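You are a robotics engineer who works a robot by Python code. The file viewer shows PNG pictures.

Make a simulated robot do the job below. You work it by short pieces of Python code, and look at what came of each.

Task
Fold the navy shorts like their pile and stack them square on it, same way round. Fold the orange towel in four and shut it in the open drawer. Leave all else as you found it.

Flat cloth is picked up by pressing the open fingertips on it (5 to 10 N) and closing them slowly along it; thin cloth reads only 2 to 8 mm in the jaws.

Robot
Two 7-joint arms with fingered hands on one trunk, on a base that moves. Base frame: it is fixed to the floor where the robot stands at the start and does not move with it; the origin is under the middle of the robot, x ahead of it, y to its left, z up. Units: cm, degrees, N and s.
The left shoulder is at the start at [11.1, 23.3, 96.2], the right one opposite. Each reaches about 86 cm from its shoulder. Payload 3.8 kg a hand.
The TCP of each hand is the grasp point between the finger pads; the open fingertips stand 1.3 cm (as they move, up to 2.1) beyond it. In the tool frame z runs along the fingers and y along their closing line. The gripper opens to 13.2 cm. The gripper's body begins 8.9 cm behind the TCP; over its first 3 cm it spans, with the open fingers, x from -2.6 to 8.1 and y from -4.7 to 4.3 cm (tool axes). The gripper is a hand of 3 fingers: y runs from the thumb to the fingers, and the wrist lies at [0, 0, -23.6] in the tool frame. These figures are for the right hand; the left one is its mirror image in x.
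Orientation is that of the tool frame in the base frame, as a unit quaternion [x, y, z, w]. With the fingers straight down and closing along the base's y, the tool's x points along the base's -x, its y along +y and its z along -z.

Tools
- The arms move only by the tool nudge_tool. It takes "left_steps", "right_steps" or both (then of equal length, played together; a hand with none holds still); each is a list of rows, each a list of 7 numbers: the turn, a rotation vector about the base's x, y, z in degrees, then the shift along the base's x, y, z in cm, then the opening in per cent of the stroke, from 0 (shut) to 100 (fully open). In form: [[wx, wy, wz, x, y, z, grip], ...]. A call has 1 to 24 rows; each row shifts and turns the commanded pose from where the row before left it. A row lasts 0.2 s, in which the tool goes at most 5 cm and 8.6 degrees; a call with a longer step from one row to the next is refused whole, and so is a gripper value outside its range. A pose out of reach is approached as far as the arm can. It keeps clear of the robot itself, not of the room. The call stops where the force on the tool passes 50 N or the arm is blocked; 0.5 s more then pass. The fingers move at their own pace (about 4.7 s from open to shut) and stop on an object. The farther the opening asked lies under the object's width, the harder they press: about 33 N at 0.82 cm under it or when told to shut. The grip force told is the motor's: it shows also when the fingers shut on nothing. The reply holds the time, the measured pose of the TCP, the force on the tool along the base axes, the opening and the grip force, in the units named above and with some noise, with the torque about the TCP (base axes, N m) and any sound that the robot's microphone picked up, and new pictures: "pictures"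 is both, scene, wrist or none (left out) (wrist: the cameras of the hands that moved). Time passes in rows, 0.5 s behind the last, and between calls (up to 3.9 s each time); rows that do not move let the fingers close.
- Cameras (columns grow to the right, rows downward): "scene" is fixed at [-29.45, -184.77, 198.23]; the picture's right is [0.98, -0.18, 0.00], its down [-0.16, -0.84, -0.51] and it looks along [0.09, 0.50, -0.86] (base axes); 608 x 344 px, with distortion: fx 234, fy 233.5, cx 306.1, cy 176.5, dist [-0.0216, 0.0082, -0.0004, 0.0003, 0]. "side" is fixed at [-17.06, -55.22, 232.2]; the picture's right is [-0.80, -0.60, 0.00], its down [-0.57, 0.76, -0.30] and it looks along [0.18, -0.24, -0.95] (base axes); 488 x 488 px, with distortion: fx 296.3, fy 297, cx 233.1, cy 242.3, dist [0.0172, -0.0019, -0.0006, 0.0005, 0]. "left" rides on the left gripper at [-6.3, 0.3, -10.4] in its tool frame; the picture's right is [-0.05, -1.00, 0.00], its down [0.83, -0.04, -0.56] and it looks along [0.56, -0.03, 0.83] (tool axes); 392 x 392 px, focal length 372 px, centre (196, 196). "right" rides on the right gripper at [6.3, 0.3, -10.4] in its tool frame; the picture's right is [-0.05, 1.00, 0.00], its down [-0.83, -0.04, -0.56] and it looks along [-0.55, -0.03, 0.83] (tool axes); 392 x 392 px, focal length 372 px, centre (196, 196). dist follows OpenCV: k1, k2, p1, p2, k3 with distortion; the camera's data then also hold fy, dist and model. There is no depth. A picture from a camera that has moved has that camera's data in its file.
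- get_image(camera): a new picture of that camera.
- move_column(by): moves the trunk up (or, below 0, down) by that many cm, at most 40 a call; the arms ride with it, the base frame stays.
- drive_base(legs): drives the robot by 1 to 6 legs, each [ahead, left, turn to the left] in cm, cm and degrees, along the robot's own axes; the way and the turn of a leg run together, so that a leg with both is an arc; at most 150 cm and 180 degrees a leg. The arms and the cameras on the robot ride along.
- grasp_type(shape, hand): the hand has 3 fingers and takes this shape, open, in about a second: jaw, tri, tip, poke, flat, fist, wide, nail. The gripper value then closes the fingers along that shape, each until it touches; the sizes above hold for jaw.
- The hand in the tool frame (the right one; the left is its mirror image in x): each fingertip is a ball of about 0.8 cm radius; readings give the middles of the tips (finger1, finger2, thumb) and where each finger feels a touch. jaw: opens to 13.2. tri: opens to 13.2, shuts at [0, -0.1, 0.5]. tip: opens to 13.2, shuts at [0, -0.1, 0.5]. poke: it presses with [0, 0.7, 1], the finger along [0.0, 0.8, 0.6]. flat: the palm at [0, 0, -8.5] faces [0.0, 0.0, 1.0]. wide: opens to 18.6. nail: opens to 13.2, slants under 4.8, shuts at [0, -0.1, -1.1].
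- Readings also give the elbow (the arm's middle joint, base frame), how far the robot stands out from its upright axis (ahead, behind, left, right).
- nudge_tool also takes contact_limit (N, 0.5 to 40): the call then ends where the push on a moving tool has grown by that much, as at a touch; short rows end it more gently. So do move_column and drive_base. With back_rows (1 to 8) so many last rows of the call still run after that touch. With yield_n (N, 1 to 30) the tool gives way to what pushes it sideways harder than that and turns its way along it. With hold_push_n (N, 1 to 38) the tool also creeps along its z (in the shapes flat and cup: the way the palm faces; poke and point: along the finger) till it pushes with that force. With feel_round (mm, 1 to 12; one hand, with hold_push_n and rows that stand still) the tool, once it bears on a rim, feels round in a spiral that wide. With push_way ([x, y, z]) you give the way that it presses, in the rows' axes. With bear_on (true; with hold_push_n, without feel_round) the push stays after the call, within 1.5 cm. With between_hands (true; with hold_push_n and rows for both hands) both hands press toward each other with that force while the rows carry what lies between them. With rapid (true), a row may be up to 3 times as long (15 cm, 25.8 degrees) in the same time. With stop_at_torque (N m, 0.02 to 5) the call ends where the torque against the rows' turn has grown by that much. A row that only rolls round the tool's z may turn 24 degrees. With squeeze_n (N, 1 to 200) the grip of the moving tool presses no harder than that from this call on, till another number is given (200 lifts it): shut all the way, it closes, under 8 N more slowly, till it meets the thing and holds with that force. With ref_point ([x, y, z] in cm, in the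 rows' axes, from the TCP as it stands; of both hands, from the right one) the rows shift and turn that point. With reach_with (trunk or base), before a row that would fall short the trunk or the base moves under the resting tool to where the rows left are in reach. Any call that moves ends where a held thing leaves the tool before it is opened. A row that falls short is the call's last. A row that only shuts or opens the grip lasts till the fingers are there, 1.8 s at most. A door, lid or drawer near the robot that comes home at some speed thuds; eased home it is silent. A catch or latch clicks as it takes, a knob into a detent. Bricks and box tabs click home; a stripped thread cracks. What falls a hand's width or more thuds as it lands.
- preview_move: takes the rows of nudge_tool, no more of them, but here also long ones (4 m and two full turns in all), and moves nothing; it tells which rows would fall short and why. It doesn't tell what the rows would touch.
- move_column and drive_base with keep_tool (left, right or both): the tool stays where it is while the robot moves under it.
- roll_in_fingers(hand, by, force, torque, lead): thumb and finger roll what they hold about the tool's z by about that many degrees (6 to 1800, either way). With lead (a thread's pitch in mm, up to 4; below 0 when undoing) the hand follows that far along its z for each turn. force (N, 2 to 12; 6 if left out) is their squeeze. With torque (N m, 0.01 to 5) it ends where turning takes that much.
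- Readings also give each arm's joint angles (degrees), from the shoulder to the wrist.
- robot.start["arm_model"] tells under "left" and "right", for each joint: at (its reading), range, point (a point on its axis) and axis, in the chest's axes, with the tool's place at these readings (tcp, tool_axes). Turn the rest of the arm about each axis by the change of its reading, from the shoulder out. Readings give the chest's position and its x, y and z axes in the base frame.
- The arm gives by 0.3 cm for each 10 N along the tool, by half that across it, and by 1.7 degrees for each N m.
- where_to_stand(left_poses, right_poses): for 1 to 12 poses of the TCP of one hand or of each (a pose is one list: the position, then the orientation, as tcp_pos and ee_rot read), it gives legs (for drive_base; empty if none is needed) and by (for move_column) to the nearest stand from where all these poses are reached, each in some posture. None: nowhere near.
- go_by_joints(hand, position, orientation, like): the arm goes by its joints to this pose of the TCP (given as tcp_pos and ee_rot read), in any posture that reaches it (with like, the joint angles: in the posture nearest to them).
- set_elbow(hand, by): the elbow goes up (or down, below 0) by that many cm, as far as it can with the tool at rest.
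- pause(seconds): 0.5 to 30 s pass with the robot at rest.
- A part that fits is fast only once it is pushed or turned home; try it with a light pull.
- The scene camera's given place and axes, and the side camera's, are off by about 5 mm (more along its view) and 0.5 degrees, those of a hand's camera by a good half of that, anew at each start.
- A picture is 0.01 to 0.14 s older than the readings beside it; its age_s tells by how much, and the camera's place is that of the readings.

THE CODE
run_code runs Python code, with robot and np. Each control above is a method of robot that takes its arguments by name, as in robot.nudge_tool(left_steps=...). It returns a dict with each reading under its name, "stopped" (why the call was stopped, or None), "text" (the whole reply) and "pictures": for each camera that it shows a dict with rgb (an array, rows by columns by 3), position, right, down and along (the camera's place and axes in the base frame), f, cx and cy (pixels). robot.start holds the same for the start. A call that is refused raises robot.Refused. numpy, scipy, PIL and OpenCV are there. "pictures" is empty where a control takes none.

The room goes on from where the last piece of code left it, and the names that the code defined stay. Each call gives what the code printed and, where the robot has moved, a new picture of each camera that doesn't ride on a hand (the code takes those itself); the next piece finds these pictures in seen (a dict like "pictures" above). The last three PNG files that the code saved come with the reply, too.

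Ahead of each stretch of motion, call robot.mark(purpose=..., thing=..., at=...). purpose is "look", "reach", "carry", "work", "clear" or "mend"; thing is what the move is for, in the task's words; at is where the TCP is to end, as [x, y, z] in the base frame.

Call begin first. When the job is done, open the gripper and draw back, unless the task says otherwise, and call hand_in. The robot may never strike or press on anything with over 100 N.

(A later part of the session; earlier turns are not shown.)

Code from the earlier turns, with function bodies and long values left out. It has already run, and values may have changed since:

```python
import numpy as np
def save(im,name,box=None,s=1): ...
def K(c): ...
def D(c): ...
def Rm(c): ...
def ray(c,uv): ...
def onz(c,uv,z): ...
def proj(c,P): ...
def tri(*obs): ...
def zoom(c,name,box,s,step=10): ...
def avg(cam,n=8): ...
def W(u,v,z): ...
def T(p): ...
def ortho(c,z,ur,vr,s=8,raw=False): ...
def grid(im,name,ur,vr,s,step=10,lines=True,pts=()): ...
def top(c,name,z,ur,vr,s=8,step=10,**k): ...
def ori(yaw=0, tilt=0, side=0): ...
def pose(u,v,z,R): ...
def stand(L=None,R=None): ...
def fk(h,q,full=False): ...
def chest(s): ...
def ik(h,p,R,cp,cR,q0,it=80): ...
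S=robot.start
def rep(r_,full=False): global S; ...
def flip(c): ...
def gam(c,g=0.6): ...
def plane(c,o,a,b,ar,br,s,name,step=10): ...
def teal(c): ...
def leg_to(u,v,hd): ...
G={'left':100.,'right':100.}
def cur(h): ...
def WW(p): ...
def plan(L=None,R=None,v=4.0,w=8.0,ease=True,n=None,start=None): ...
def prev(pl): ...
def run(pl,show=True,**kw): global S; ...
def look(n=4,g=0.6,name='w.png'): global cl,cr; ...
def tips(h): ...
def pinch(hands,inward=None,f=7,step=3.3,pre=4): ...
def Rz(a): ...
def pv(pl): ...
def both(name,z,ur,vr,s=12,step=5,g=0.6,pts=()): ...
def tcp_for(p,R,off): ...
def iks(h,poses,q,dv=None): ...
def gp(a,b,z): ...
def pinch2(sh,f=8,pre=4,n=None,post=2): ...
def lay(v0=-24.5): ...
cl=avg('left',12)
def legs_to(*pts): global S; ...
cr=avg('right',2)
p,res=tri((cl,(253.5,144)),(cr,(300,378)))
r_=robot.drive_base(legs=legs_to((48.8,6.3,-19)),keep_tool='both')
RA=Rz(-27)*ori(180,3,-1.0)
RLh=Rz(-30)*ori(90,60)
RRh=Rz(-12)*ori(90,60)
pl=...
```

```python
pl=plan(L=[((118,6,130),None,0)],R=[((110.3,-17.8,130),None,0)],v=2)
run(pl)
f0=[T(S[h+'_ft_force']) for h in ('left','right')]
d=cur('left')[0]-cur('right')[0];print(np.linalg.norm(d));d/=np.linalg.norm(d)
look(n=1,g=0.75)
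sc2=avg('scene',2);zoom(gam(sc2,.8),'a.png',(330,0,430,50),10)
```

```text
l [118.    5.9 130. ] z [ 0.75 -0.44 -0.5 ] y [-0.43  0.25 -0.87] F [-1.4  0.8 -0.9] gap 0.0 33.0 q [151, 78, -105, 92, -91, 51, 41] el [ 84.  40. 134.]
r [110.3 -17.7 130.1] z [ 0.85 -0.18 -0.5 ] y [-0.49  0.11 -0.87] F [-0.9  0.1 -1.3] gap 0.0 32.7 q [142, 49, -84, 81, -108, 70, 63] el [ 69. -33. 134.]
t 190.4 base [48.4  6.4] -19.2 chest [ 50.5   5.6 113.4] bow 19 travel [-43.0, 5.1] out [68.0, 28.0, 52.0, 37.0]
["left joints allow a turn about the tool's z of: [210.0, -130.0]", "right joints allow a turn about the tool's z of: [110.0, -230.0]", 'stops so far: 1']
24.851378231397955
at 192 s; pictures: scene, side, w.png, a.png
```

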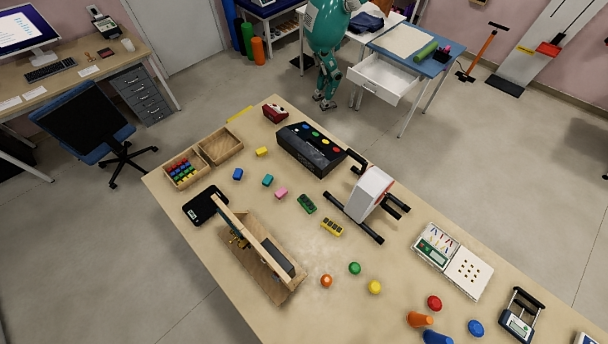

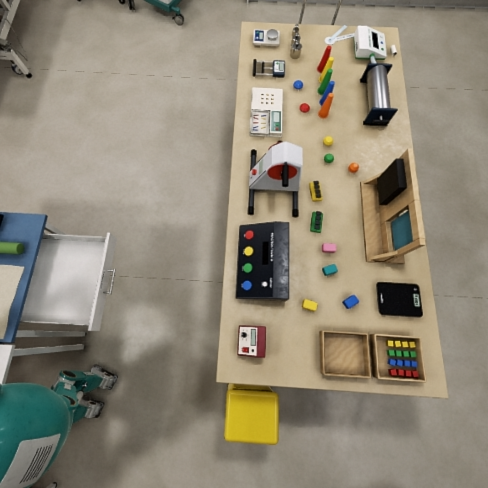

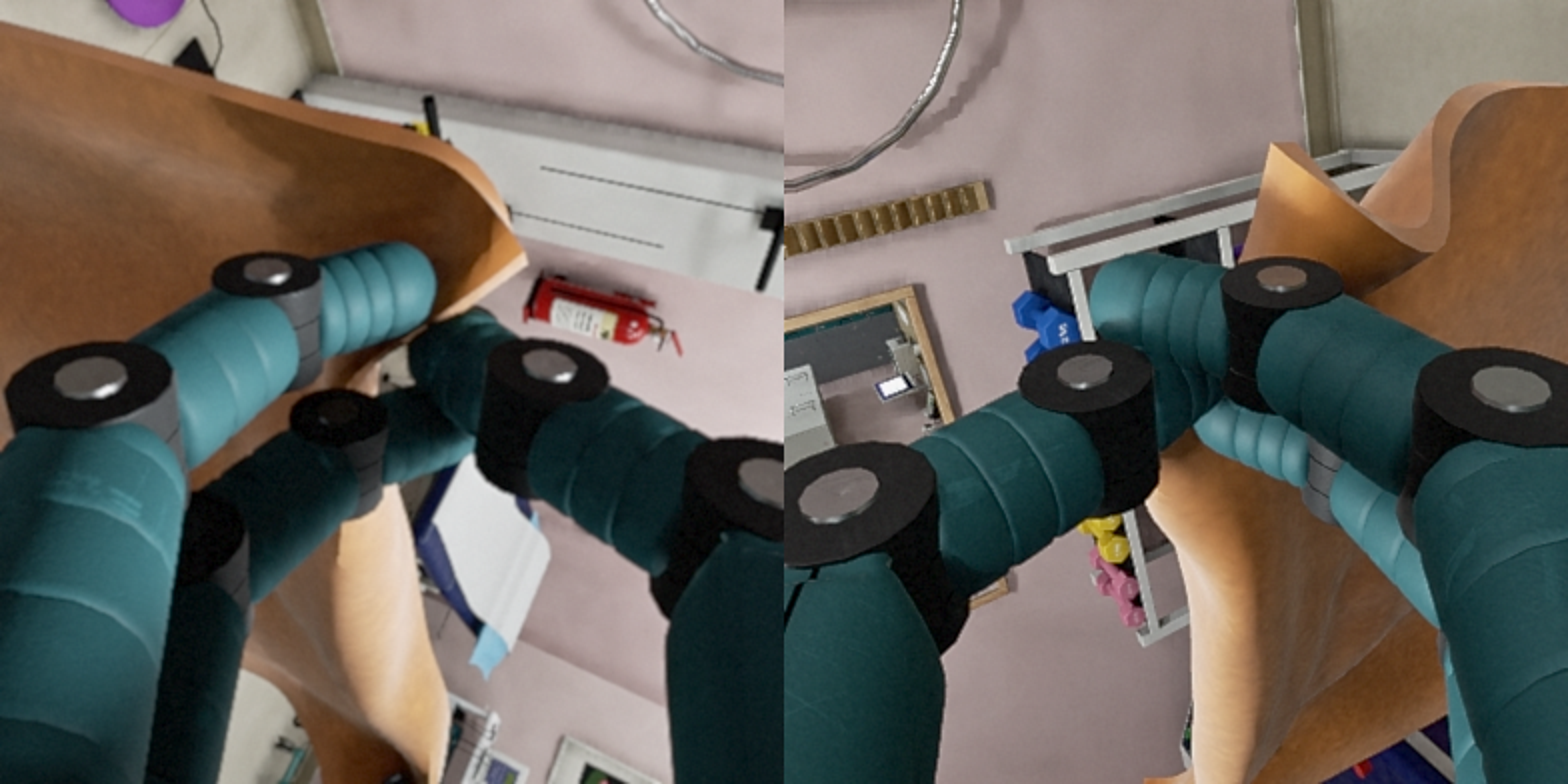

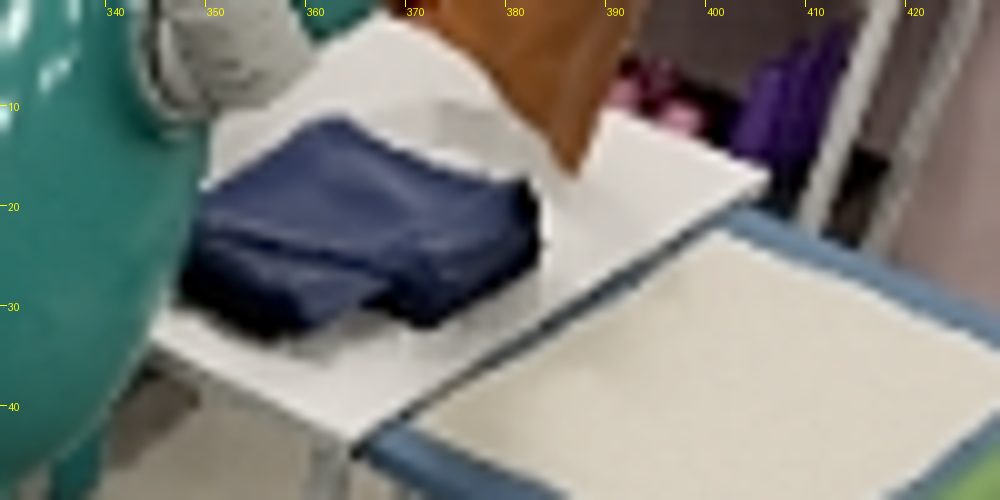

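```python
dh=d.copy();dh[2]=0;dh/=np.linalg.norm(dh)
run(plan(L=[(cur('left')[0]+[0,0,-1.5]+dh*0.1,None,0)],R=[(cur('right')[0]+[0,0,1.5]-dh*0.1,None,0)],v=1.0),show=False)
def spread(dh,step=0.25,n=1):
    r_=run({'left_steps':[[0,0,0,*map(float,WW(dh*step)),0.]]*n,'right_steps':[[0,0,0,*map(float,WW(-dh*step)),0.]]*n},show=False,contact_limit=1.6)
    fl,fr=T(S['left_ft_force']),T(S['right_ft_force'])
    print(r_['stopped'],'dist',np.linalg.norm(cur('left')[0]-cur('right')[0]).round(2),'Fl',(fl@dh).round(2),'Fr',(fr@dh).round(2))
print((f0[0]@dh).round(2),(f0[1]@dh).round(2))
spread(dh,0.2,6)
look(n=1,g=0.75)
sc2=avg('scene',2);zoom(gam(sc2,.8),'a.png',(330,0,430,50),10)
```

```text
0.34 -0.17
stopped in row 5 (left hand): the force on the tool changed by as much as was asked; the commanded pose now lies on the row's line, as far along as the tool got dist 26.26 Fl -0.95 Fr 1.03
at 196 s; pictures: scene, side, w.png, a.png
```

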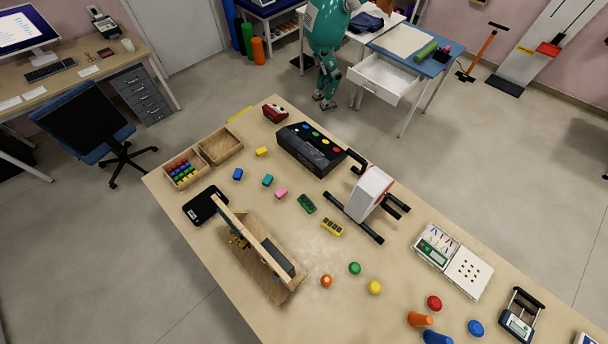

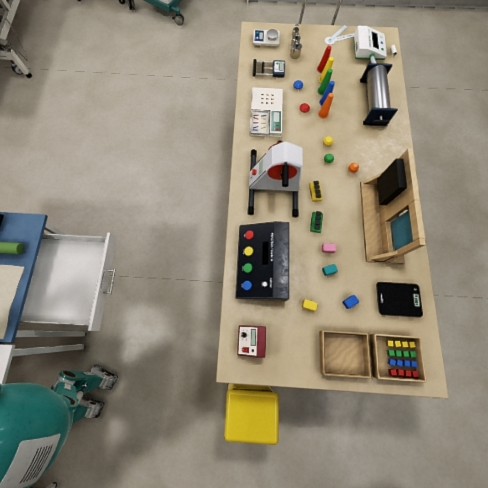

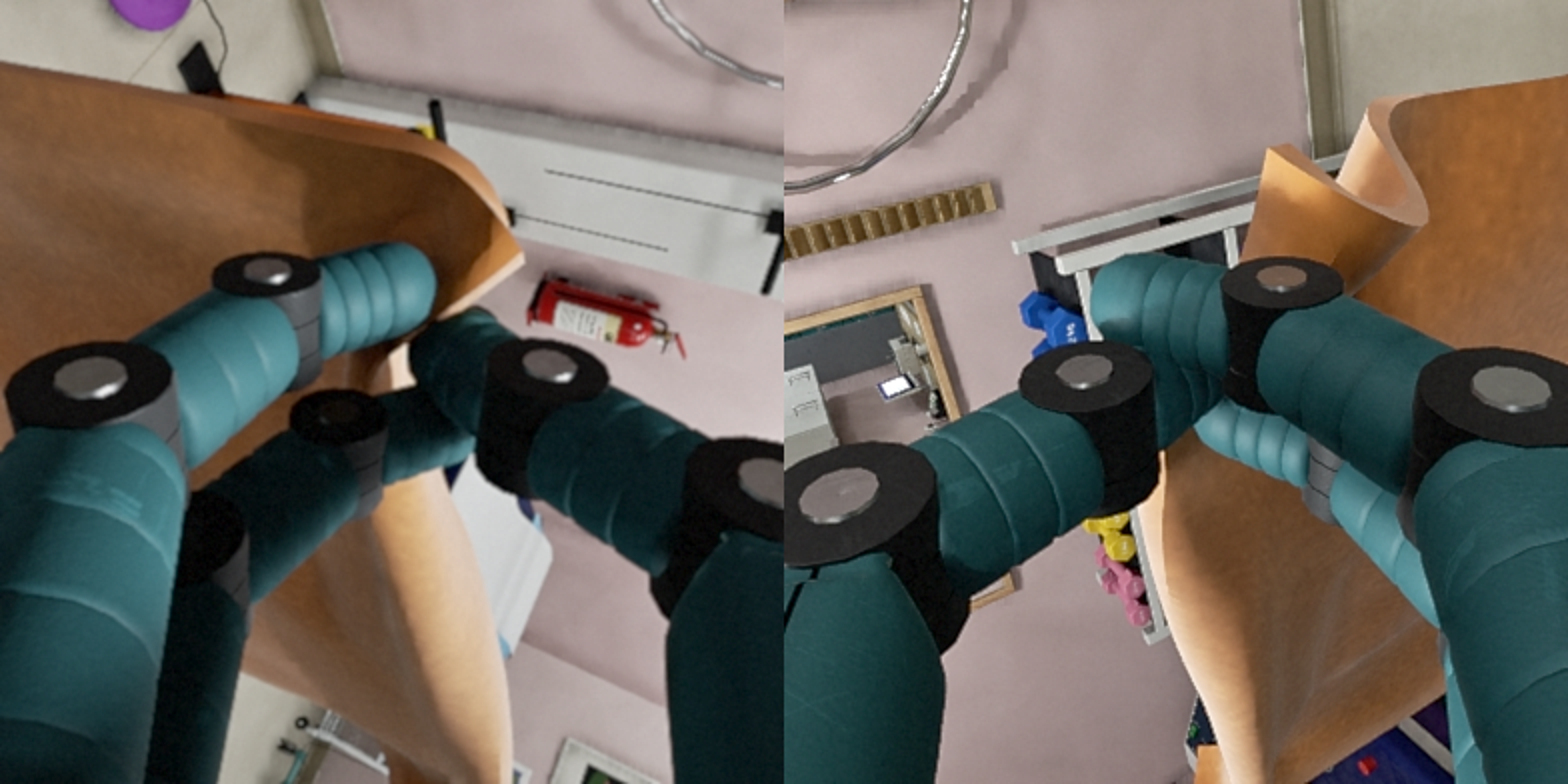

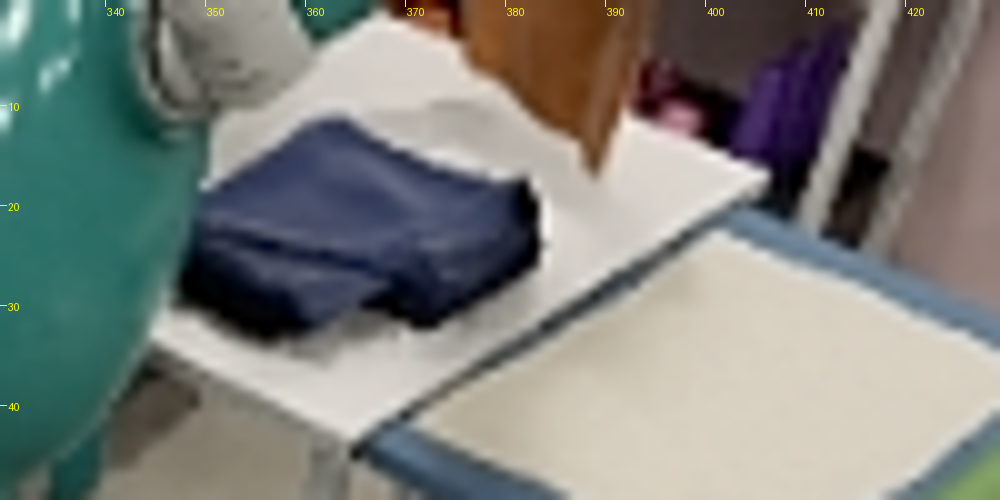

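```python
o,dv=ray(sc2,(389,17.5))
for t in np.arange(280,300,4): print(T(o+dv*t).round(1))
robot.mark(purpose='carry',thing='orange towel',at=list(W(109,24,131)))
r_=robot.drive_base(legs=legs_to((43,26.5,0)));rep(r_)
for i in range(3): look(n=1,g=0.75)
sc2=avg('scene',2);zoom(gam(sc2,.8),'a.png',(300,0,400,50),10)
```

```text
[100.2 -18.3  86.2]
[103.4 -16.6  84.6]
[106.7 -14.9  83. ]
[109.9 -13.2  81.4]
[113.2 -11.5  79.8]
l [108.6  50.1 128.5] z [ 0.85 -0.16 -0.5 ] y [-0.49  0.09 -0.87] F [-1.6 -1.1 -0.7] gap 0.0 32.5 q [150, 79, -105, 94, -92, 50, 42] el [ 65.  71. 134.]
r [109.2  24.  131.6] z [ 0.86  0.11 -0.5 ] y [-0.5  -0.06 -0.87] F [-0.9  0.8 -1.5] gap 0.0 32.6 q [142, 49, -83, 79, -106, 70, 60] el [ 75.  -3. 135.]
t 198.6 base [42.9 26.6] 0.0 chest [ 45.   26.8 113.4] bow 19 travel [-43.0, 5.2] out [68.0, 28.0, 52.0, 37.0]
['stops so far: 1']
at 201 s; pictures: scene, side, w.png, a.png
```

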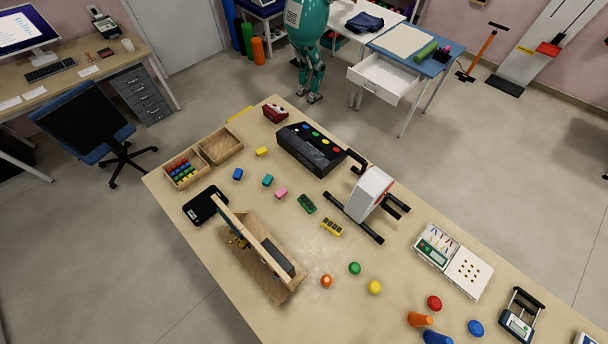

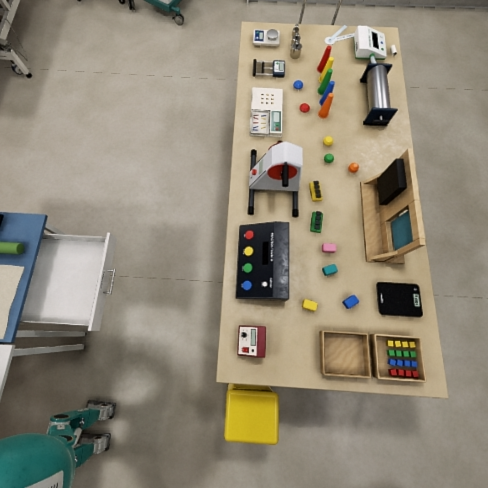

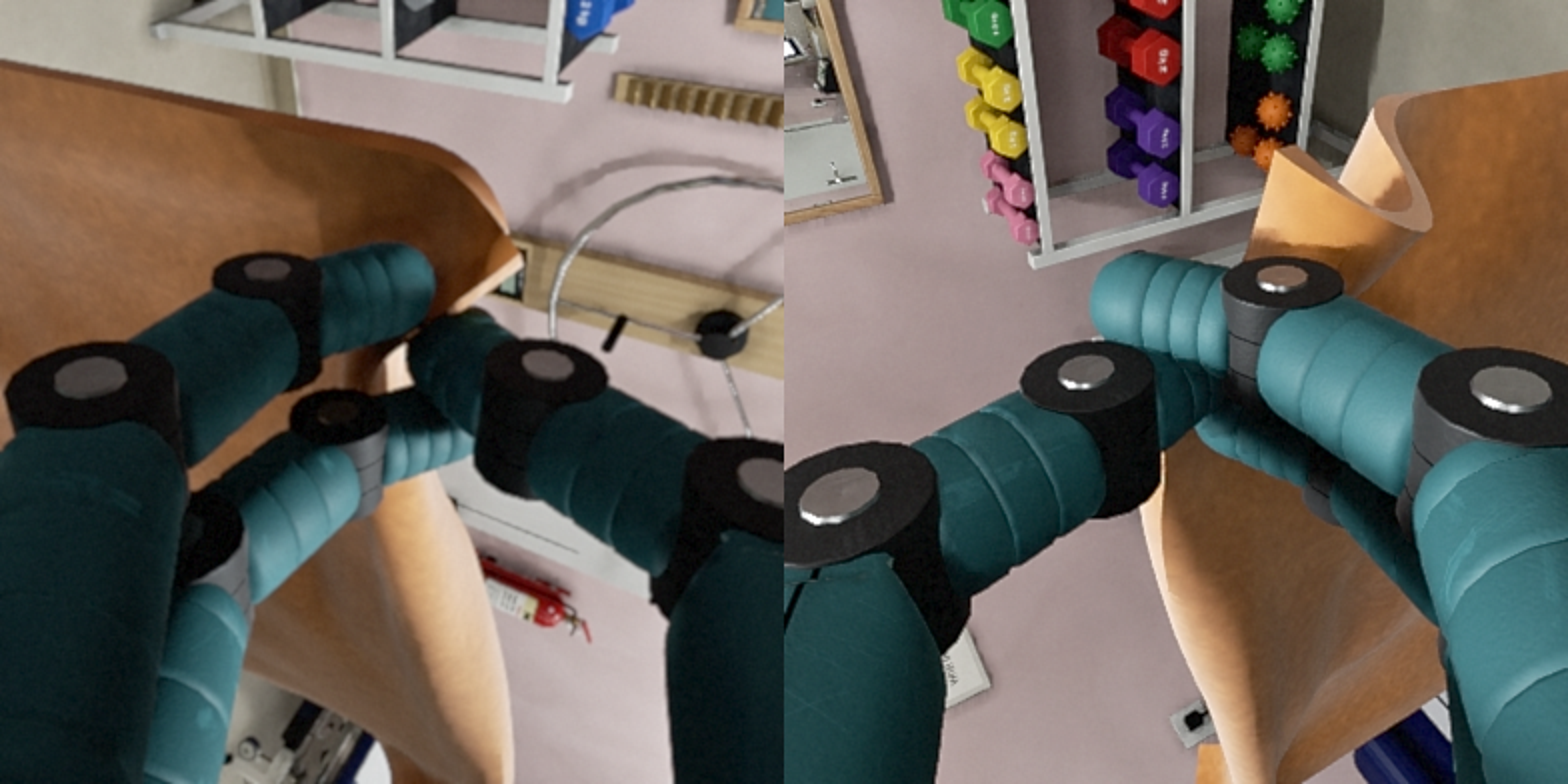

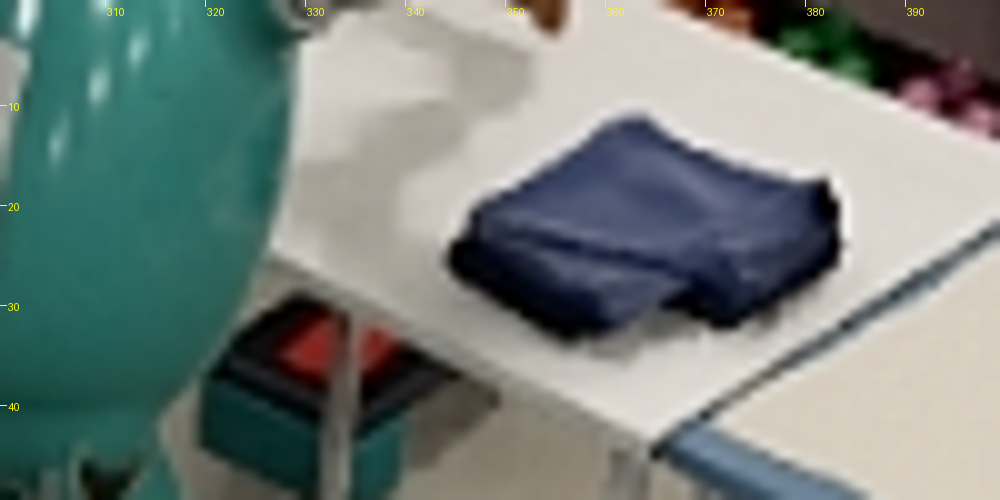

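```python
robot.mark(purpose='work',thing='orange towel',at=list(W(100,24,82.5)))
pl=plan(L=[((107,50,125.8),Rz(-10)*ori(90,55),0),((92,50,114),Rz(-5)*ori(92,35,-4),0),((77.5,50,102.6),ori(95,14,-8),0)],
        R=[((107,24,128.8),Rz(6)*ori(90,55),0),((92,24,117),Rz(3)*ori(90,35),0),((77.5,24,105.6),ori(90,14),0)],v=2.6)
if pv(pl):
    run(pl)
    look(n=1,g=0.75);look(n=2,g=0.75)
    both('',80.4,(70,115),(12,62),16,2,g=0.75)
```

```text
18 every row is in reach
l [ 77.5  50.  102.6] z [ 0.24 -0.13 -0.96] y [-0.97 -0.12 -0.22] F [-0.4 -1.2 -0.2] gap 0.0 32.8 q [151, 101, -114, 144, -75, 70, 74] el [ 57.  79. 128.]
r [ 77.5  24.  105.6] z [ 0.24 -0.   -0.97] y [-0.97 -0.   -0.24] F [ 0.3  1.4 -0.8] gap 0.0 32.7 q [136, 52, -80, 127, -73, 83, 104] el [ 76.  -5. 132.]
t 205.6 base [42.9 26.6] 0.0 chest [ 45.   26.8 113.5] bow 19 travel [-43.0, 5.2] out [40.0, 28.0, 59.0, 38.0]
["left joints allow a turn about the tool's z of: [240.0, -100.0]", "right joints allow a turn about the tool's z of: [70.0, -280.0]", 'stops so far: 1']
at 206 s; pictures: scene, side, w.png, ol.png, or.png
```

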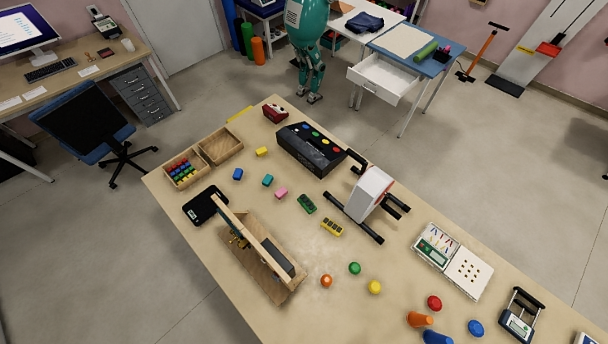

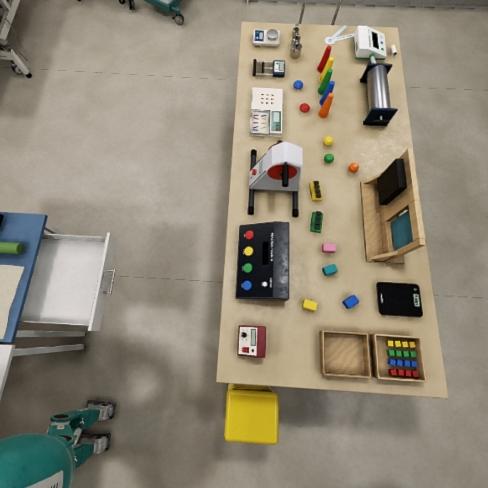

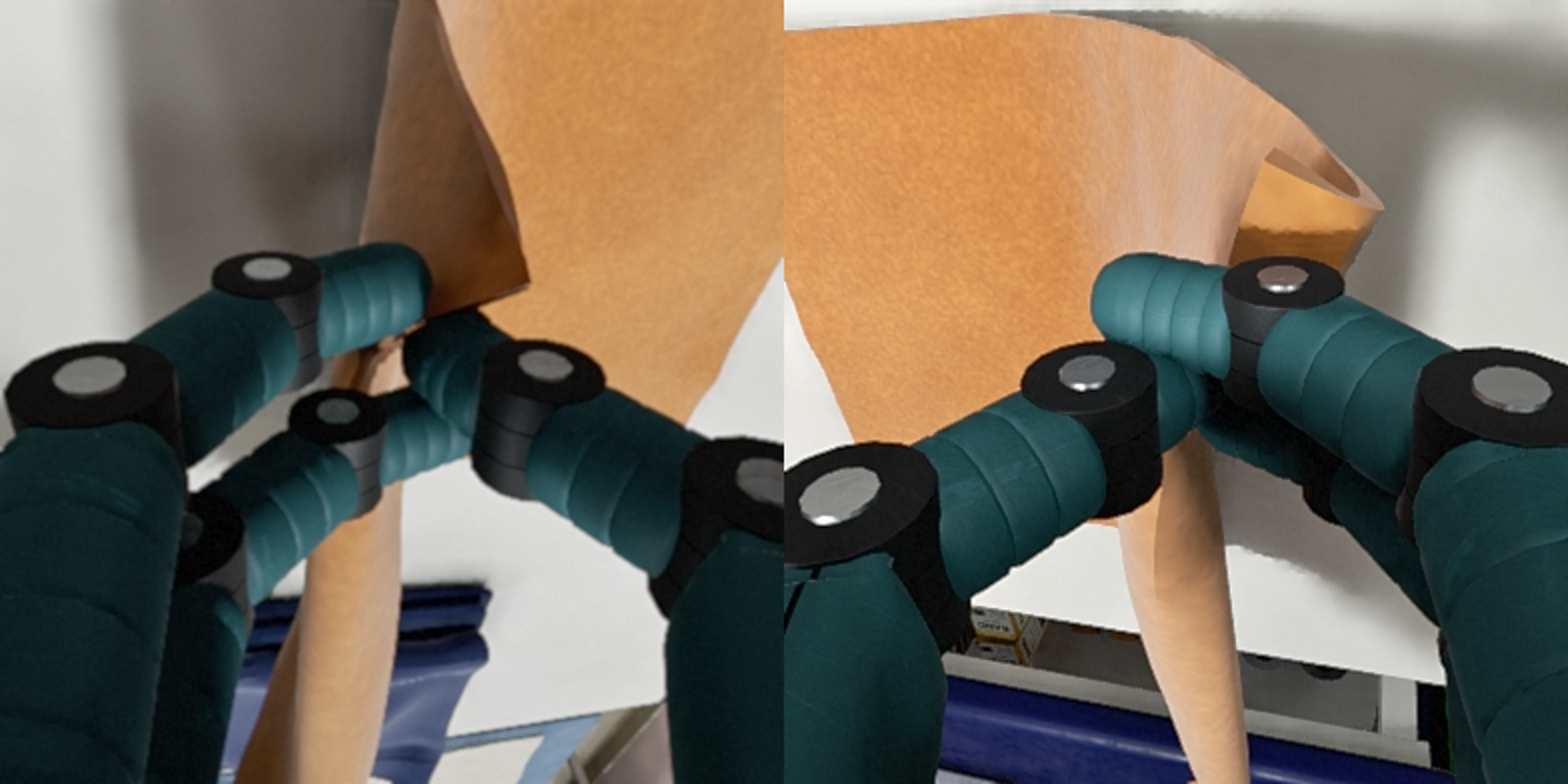

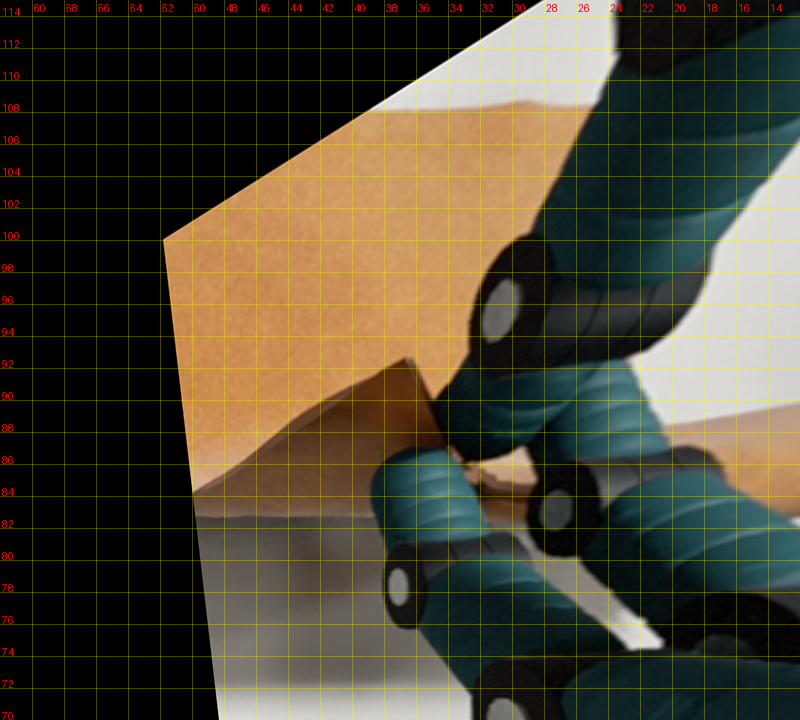

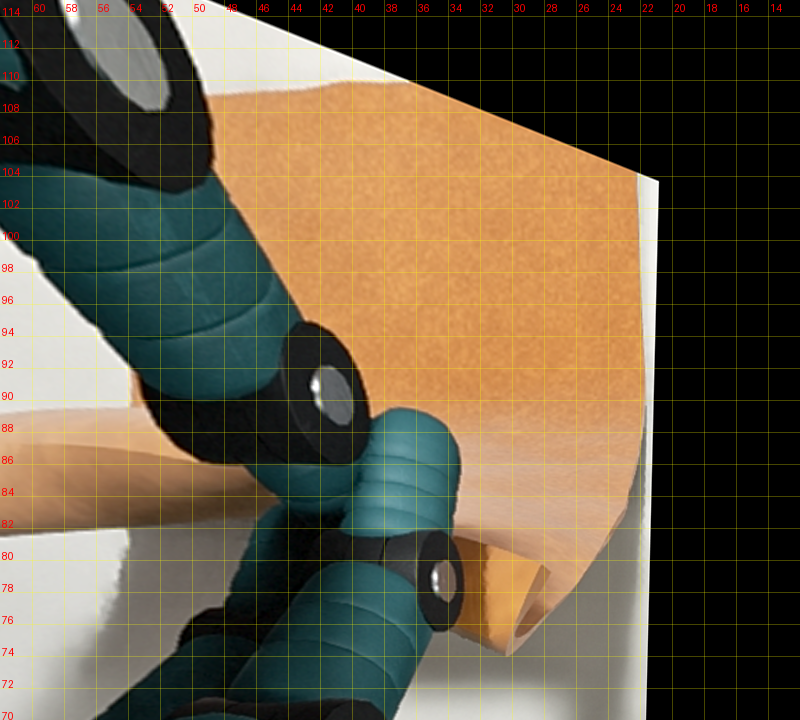

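```python
r_=robot.drive_base(legs=legs_to((48.3,26.6,0)));rep(r_)
pl=plan(L=[((85.5,50.3,102),ori(97,8,-8),0),((95,50.5,93),ori(103,3,-5),0),((104,50.7,84.6),ori(108,0,0),0)],
        R=[((86.5,24.6,104.6),ori(90,8),0),((97,24.8,94.6),ori(90,3),0),((107,25,84.8),ori(90,0),0)],v=2.4)
if not r_['stopped'] and pv(pl):
    run(pl)
    look(n=1,g=0.75);look(n=2,g=0.75)
    both('',80.5,(90,120),(16,62),20,2,g=0.75)
```

```text
l [ 82.8  50.  102.7] z [ 0.24 -0.13 -0.96] y [-0.97 -0.12 -0.22] F [-0.5 -1.7 -0.2] gap 0.0 33.2 q [151, 101, -114, 144, -75, 70, 74] el [ 62.  79. 128.]
r [ 82.8  24.  105.7] z [ 0.24 -0.   -0.97] y [-0.97 -0.   -0.24] F [-0.3  1.2 -0.3] gap 0.0 33.4 q [136, 52, -80, 127, -73, 83, 104] el [ 81.  -5. 133.]
t 207.8 base [48.4 26.8] 0.2 chest [ 50.2  26.8 113.5] bow 19 travel [-43.1, 5.0] out [40.0, 28.0, 59.0, 38.0]
['stops so far: 1']
15 every row is in reach
l [104.1  50.7  84.6] z [ 0.   -0.01 -1.  ] y [-0.95 -0.3  -0.  ] F [-0.3 -0.9  0.5] gap 0.0 32.8 q [119, 58, -119, 85, -66, 58, 57] el [ 82.  65. 123.]
r [107.   25.   84.7] z [ 0.  0. -1.] y [-1. -0.  0.] F [-0.1  0.6  0. ] gap 0.0 32.3 q [108, 28, -91, 60, -80, 76, 53] el [ 87.   3. 115.]
t 211.5 base [48.4 26.8] 0.2 chest [ 50.3  26.8 113.5] bow 19 travel [-43.1, 5.0] out [64.0, 28.0, 46.0, 31.0]
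["left joints allow a turn about the tool's z of: [230.0, -130.0]", "right joints allow a turn about the tool's z of: [120.0, -220.0]", 'stops so far: 1']
at 212 s; pictures: scene, side, w.png, ol.png, or.png
```

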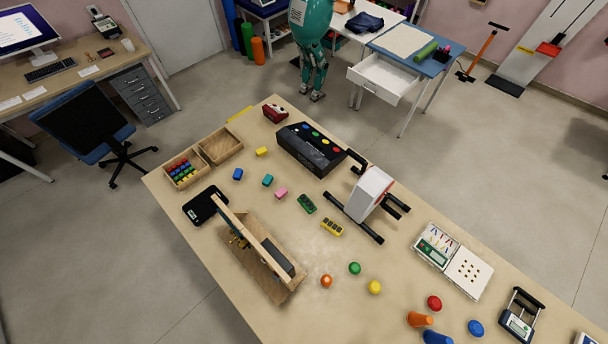

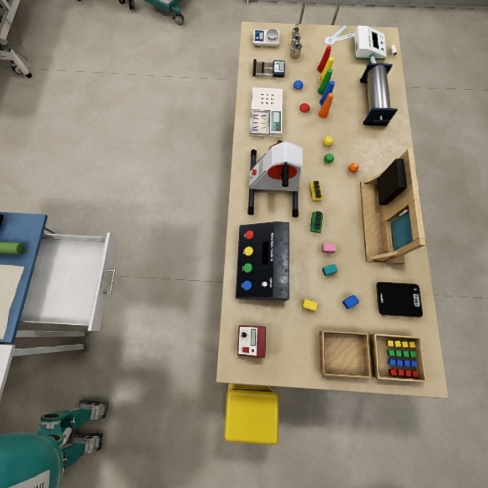

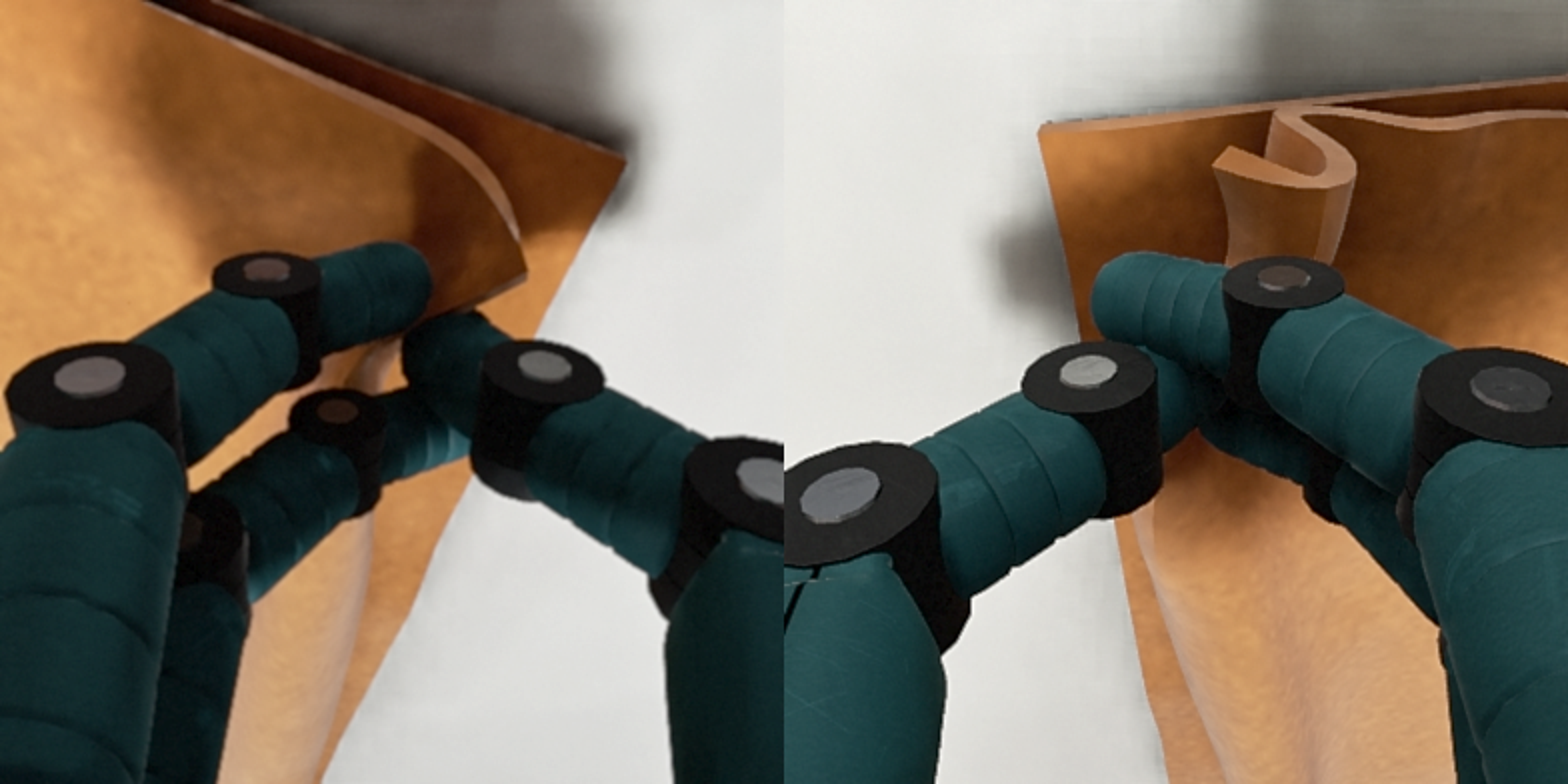

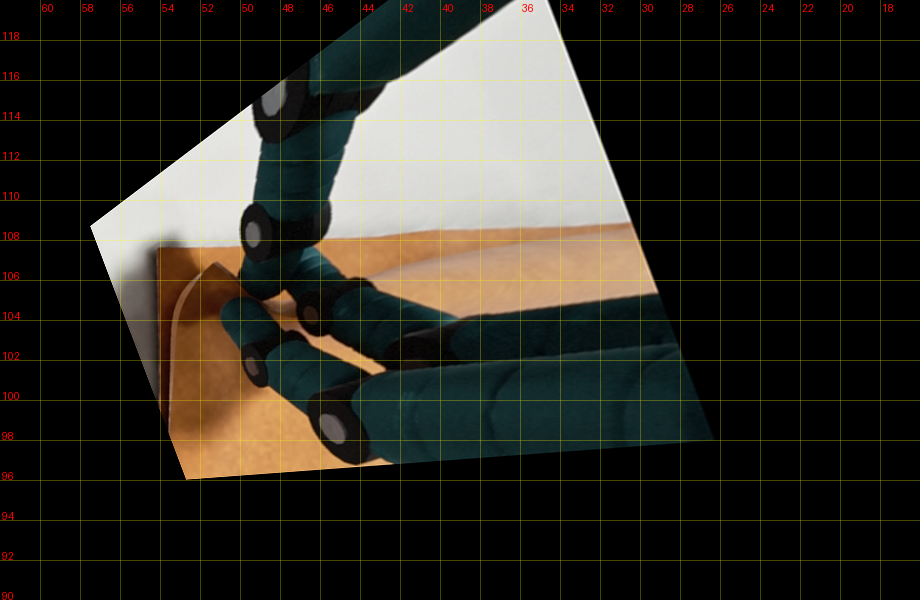

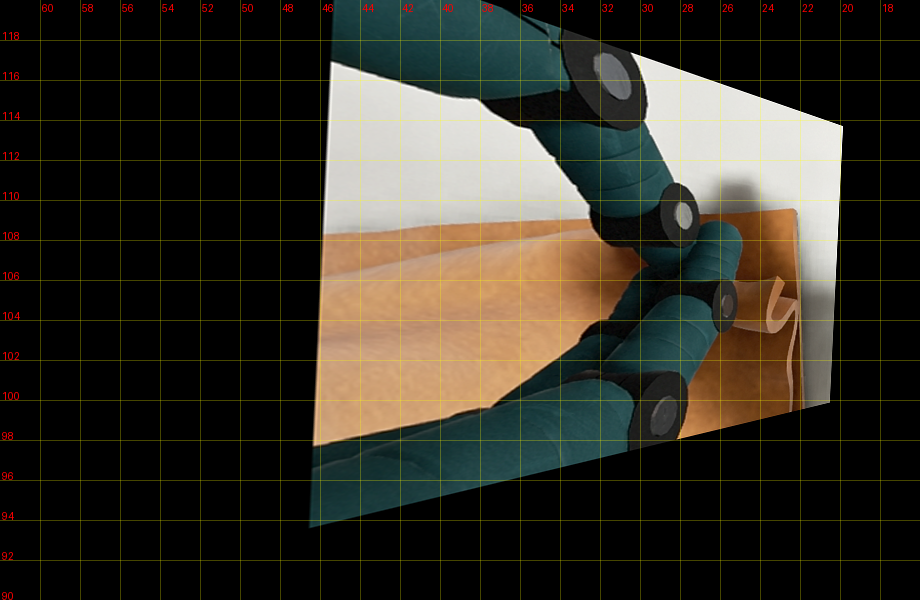

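```python
print(cur('left')[0],cur('right')[0],G)
```

```text
[104.11201156  50.66634336  84.59      ] [107.04986432  25.01686927  84.74      ] {'left': 0.0, 'right': 0.0}
at 212 s; pictures: none, as the robot has not moved
```

```python
look(4)
sc=avg('scene',8);sd=avg('side',8)
top(sd,'a.png',80.5,(70,130),(5,70),10,5)
top(sc,'b.png',80.5,(70,130),(5,70),10,5)
rep(S)
```

```text
l [104.1  50.7  84.6] z [ 0.   -0.01 -1.  ] y [-0.95 -0.3  -0.  ] F [-0.3 -0.9  0.5] gap 0.0 32.8 q [119, 58, -119, 85, -66, 58, 57] el [ 82.  65. 123.]
r [107.   25.   84.7] z [ 0.  0. -1.] y [-1. -0.  0.] F [-0.1  0.6  0. ] gap 0.0 32.3 q [108, 28, -91, 60, -80, 76, 53] el [ 87.   3. 115.]
t 211.5 base [48.4 26.8] 0.2 chest [ 50.3  26.8 113.5] bow 19 travel [-43.1, 5.0] out [64.0, 28.0, 46.0, 31.0]
["left joints allow a turn about the tool's z of: [230.0, -130.0]", "right joints allow a turn about the tool's z of: [120.0, -220.0]", 'stops so far: 1']
at 212 s; pictures: w.png, a.png, b.png
```

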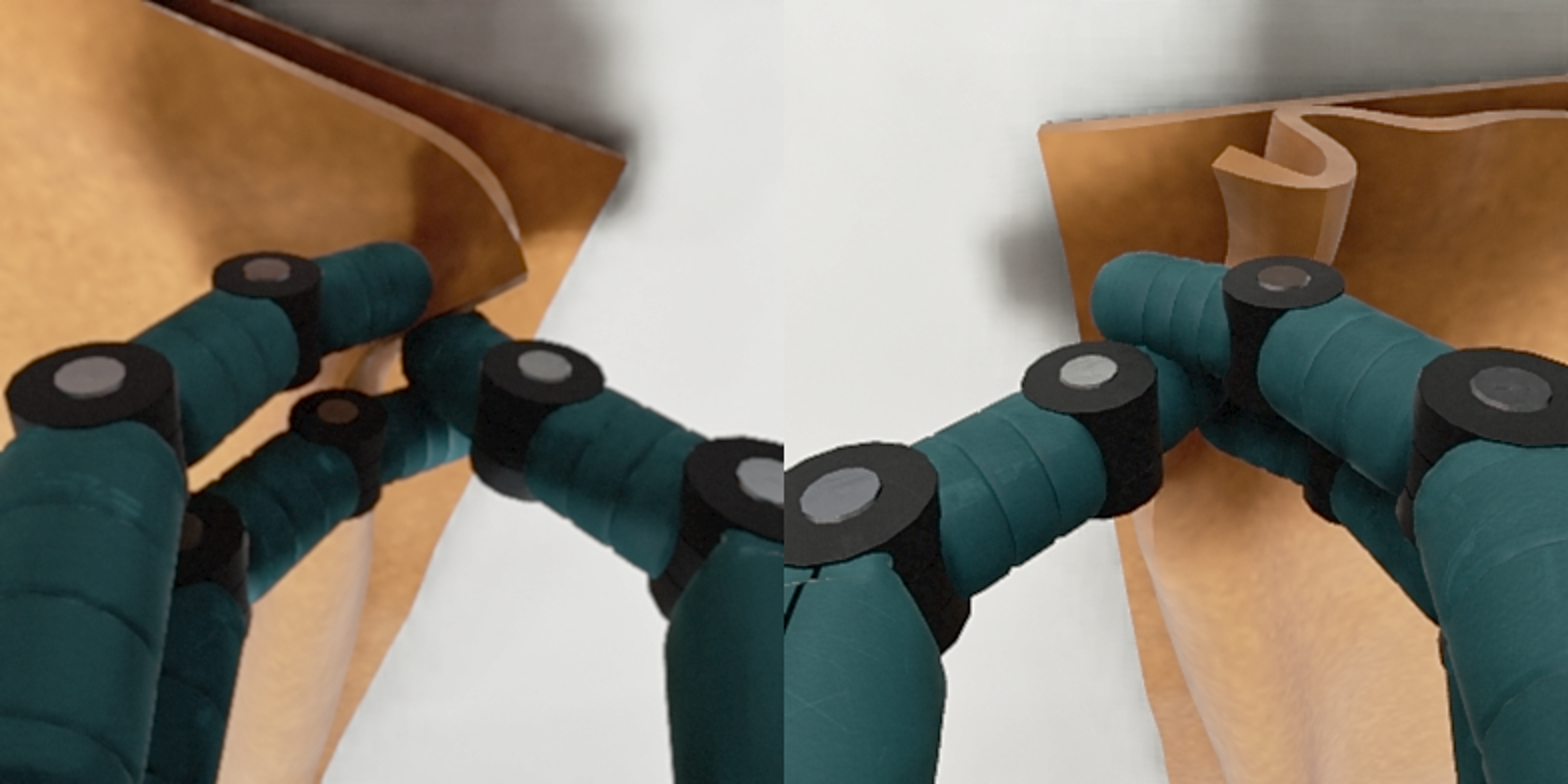

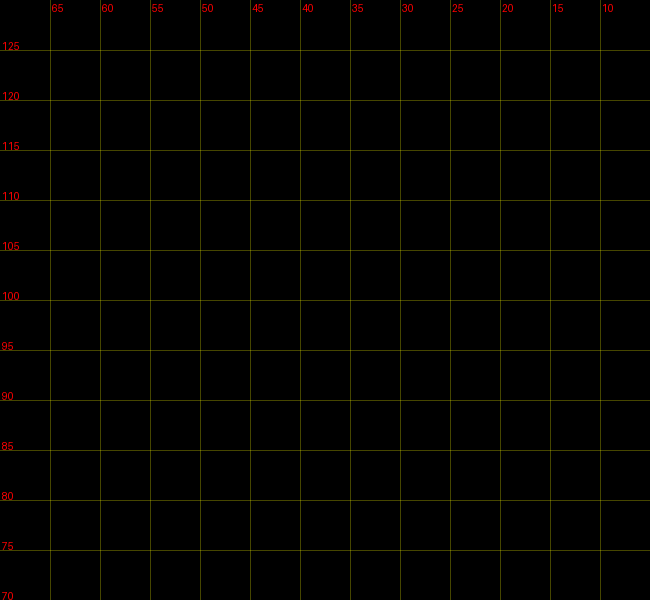

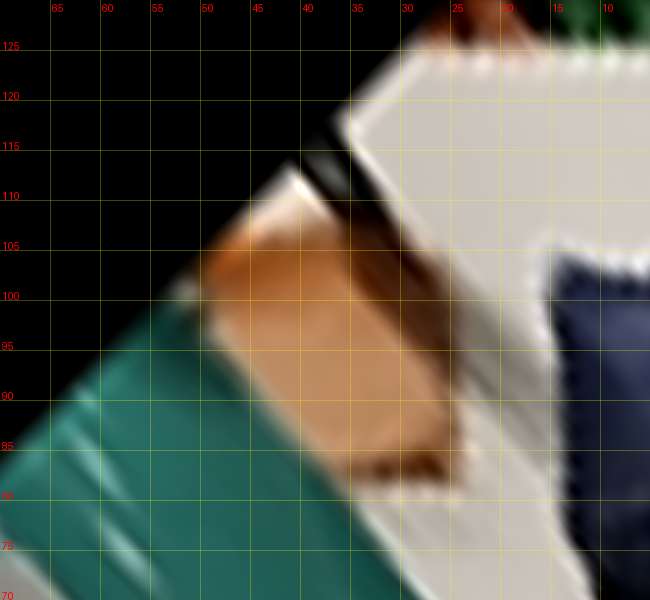

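```python
pl1=plan(L=[((105.3,50.7,82.9),ori(106),0)],R=[((108.4,25,82.9),ori(90),0)],v=1.2)
print(pv(pl1))
robot.mark(purpose='work',thing='orange towel',at=W(108.4,25,82.9).tolist())
run(pl1)
n=10
robot.mark(purpose='clear',thing='orange towel',at=W(111.2,25,83.3).tolist())
dl=WW(np.array([0.28*np.cos(np.radians(16)),0.28*np.sin(np.radians(16)),0.03]));dr=WW(np.array([0.28,0,0.03]))
pl2={'left_steps':[[0,0,0,*map(float,dl),4.4*(i+1)] for i in range(n)],'right_steps':[[0,0,0,*map(float,dr),4.4*(i+1)] for i in range(n)]}
print(pv(pl2))
run(pl2)
look(3)
```

```text
4 every row is in reach
True
l [105.3  50.7  82.9] z [-0.  0. -1.] y [-0.96 -0.29  0.  ] F [-0.4 -0.8  0.7] gap 0.0 32.7 q [116, 55, -118, 80, -66, 58, 54] el [ 83.  64. 121.]
r [108.4  25.1  83. ] z [ 0.  0. -1.] y [-1.  0. -0.] F [-0.   0.9  0.3] gap 0.0 32.9 q [107, 25, -91, 53, -80, 76, 50] el [ 87.   5. 113.]
t 212.7 base [48.4 26.8] 0.2 chest [ 50.3  26.8 113.5] bow 19 travel [-43.1, 5.0] out [65.0, 28.0, 45.0, 31.0]
["left joints allow a turn about the tool's z of: [230.0, -130.0]", "right joints allow a turn about the tool's z of: [120.0, -220.0]", 'stops so far: 1']
10 every row is in reach
True
l [108.   51.4  83.2] z [-0.  0. -1.] y [-0.96 -0.29  0.  ] F [ 0.  -0.1  0. ] gap 6.16 0.0 q [114, 53, -116, 71, -63, 61, 48] el [ 84.  63. 120.]
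r [111.2  25.   83.2] z [ 0.  0. -1.] y [-1.  0.  0.] F [ 0.2 -0.   0.1] gap 5.68 0.0 q [107, 18, -90, 36, -79, 78, 40] el [ 87.   8. 112.]
t 215.1 base [48.4 26.8] 0.2 chest [ 50.4  26.8 113.5] bow 19 travel [-43.1, 5.0] out [70.0, 28.0, 44.0, 31.0]
["left joints allow a turn about the tool's z of: [220.0, -130.0]", "right joints allow a turn about the tool's z of: [130.0, -210.0]", 'stops so far: 1']
at 216 s; pictures: scene, side, w.png
```

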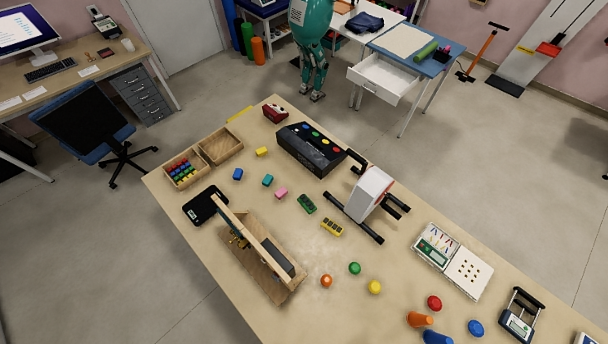

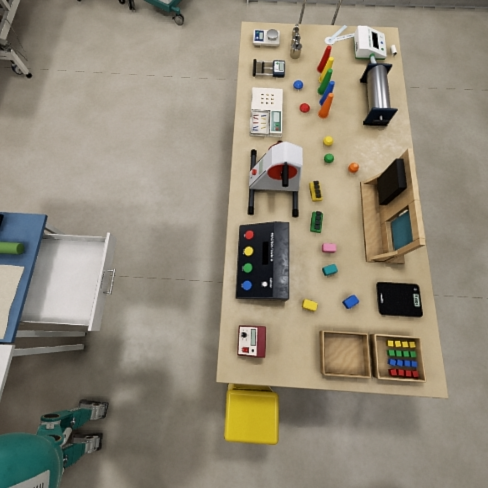

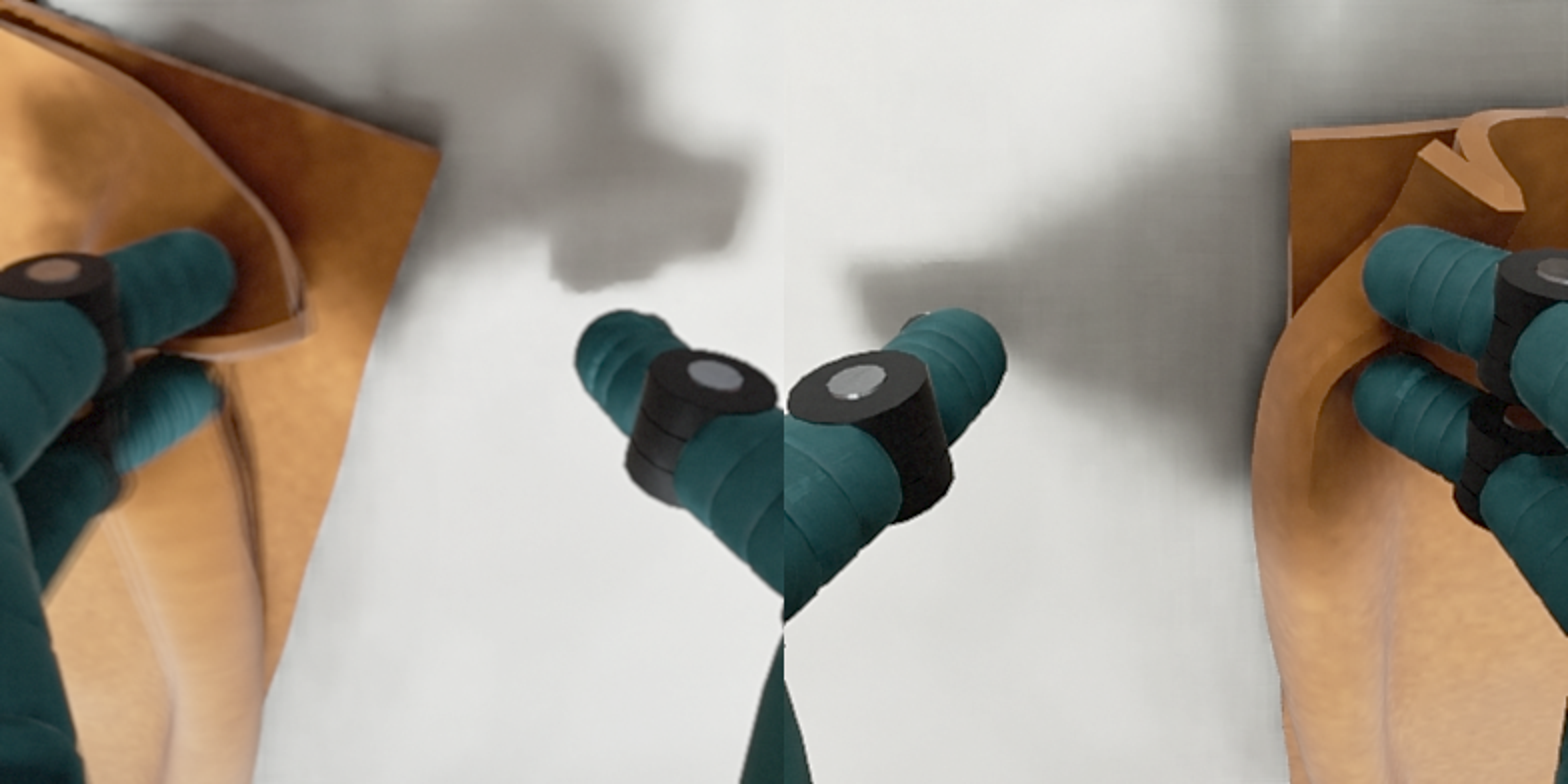

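```python
pl=plan(L=[((109.5,51.8,85.5),ori(106),44),((106,50,95),ori(112),44)],R=[((112.4,25,85.8),ori(90),44),((108,26,95),ori(100),44)],v=3)
print(pv(pl))
robot.mark(purpose='clear',thing='orange towel',at=W(108,26,95).tolist())
run(pl)
look(3)
both('',80.7,(80,118),(15,60),14,5)
```

```text
6 every row is in reach
True
l [106.   50.1  95. ] z [-0. -0. -1.] y [-0.93 -0.37  0.  ] F [ 0.1 -0.4  0.3] gap 5.84 0.0 q [127, 59, -115, 80, -60, 71, 57] el [ 81.  65. 127.]
r [108.  26.  95.] z [ 0.  0. -1.] y [-0.98 -0.17  0.  ] F [0.3 0.3 0.3] gap 5.7 0.1 q [116, 28, -86, 55, -76, 86, 41] el [ 87.   5. 120.]
t 217.3 base [48.4 26.8] 0.2 chest [ 50.3  26.8 113.7] bow 19 travel [-43.1, 5.0] out [67.0, 28.0, 46.0, 31.0]
["left joints allow a turn about the tool's z of: [230.0, -130.0]", "right joints allow a turn about the tool's z of: [130.0, -210.0]", 'stops so far: 1']
at 217 s; pictures: scene, side, w.png, ol.png, or.png
```

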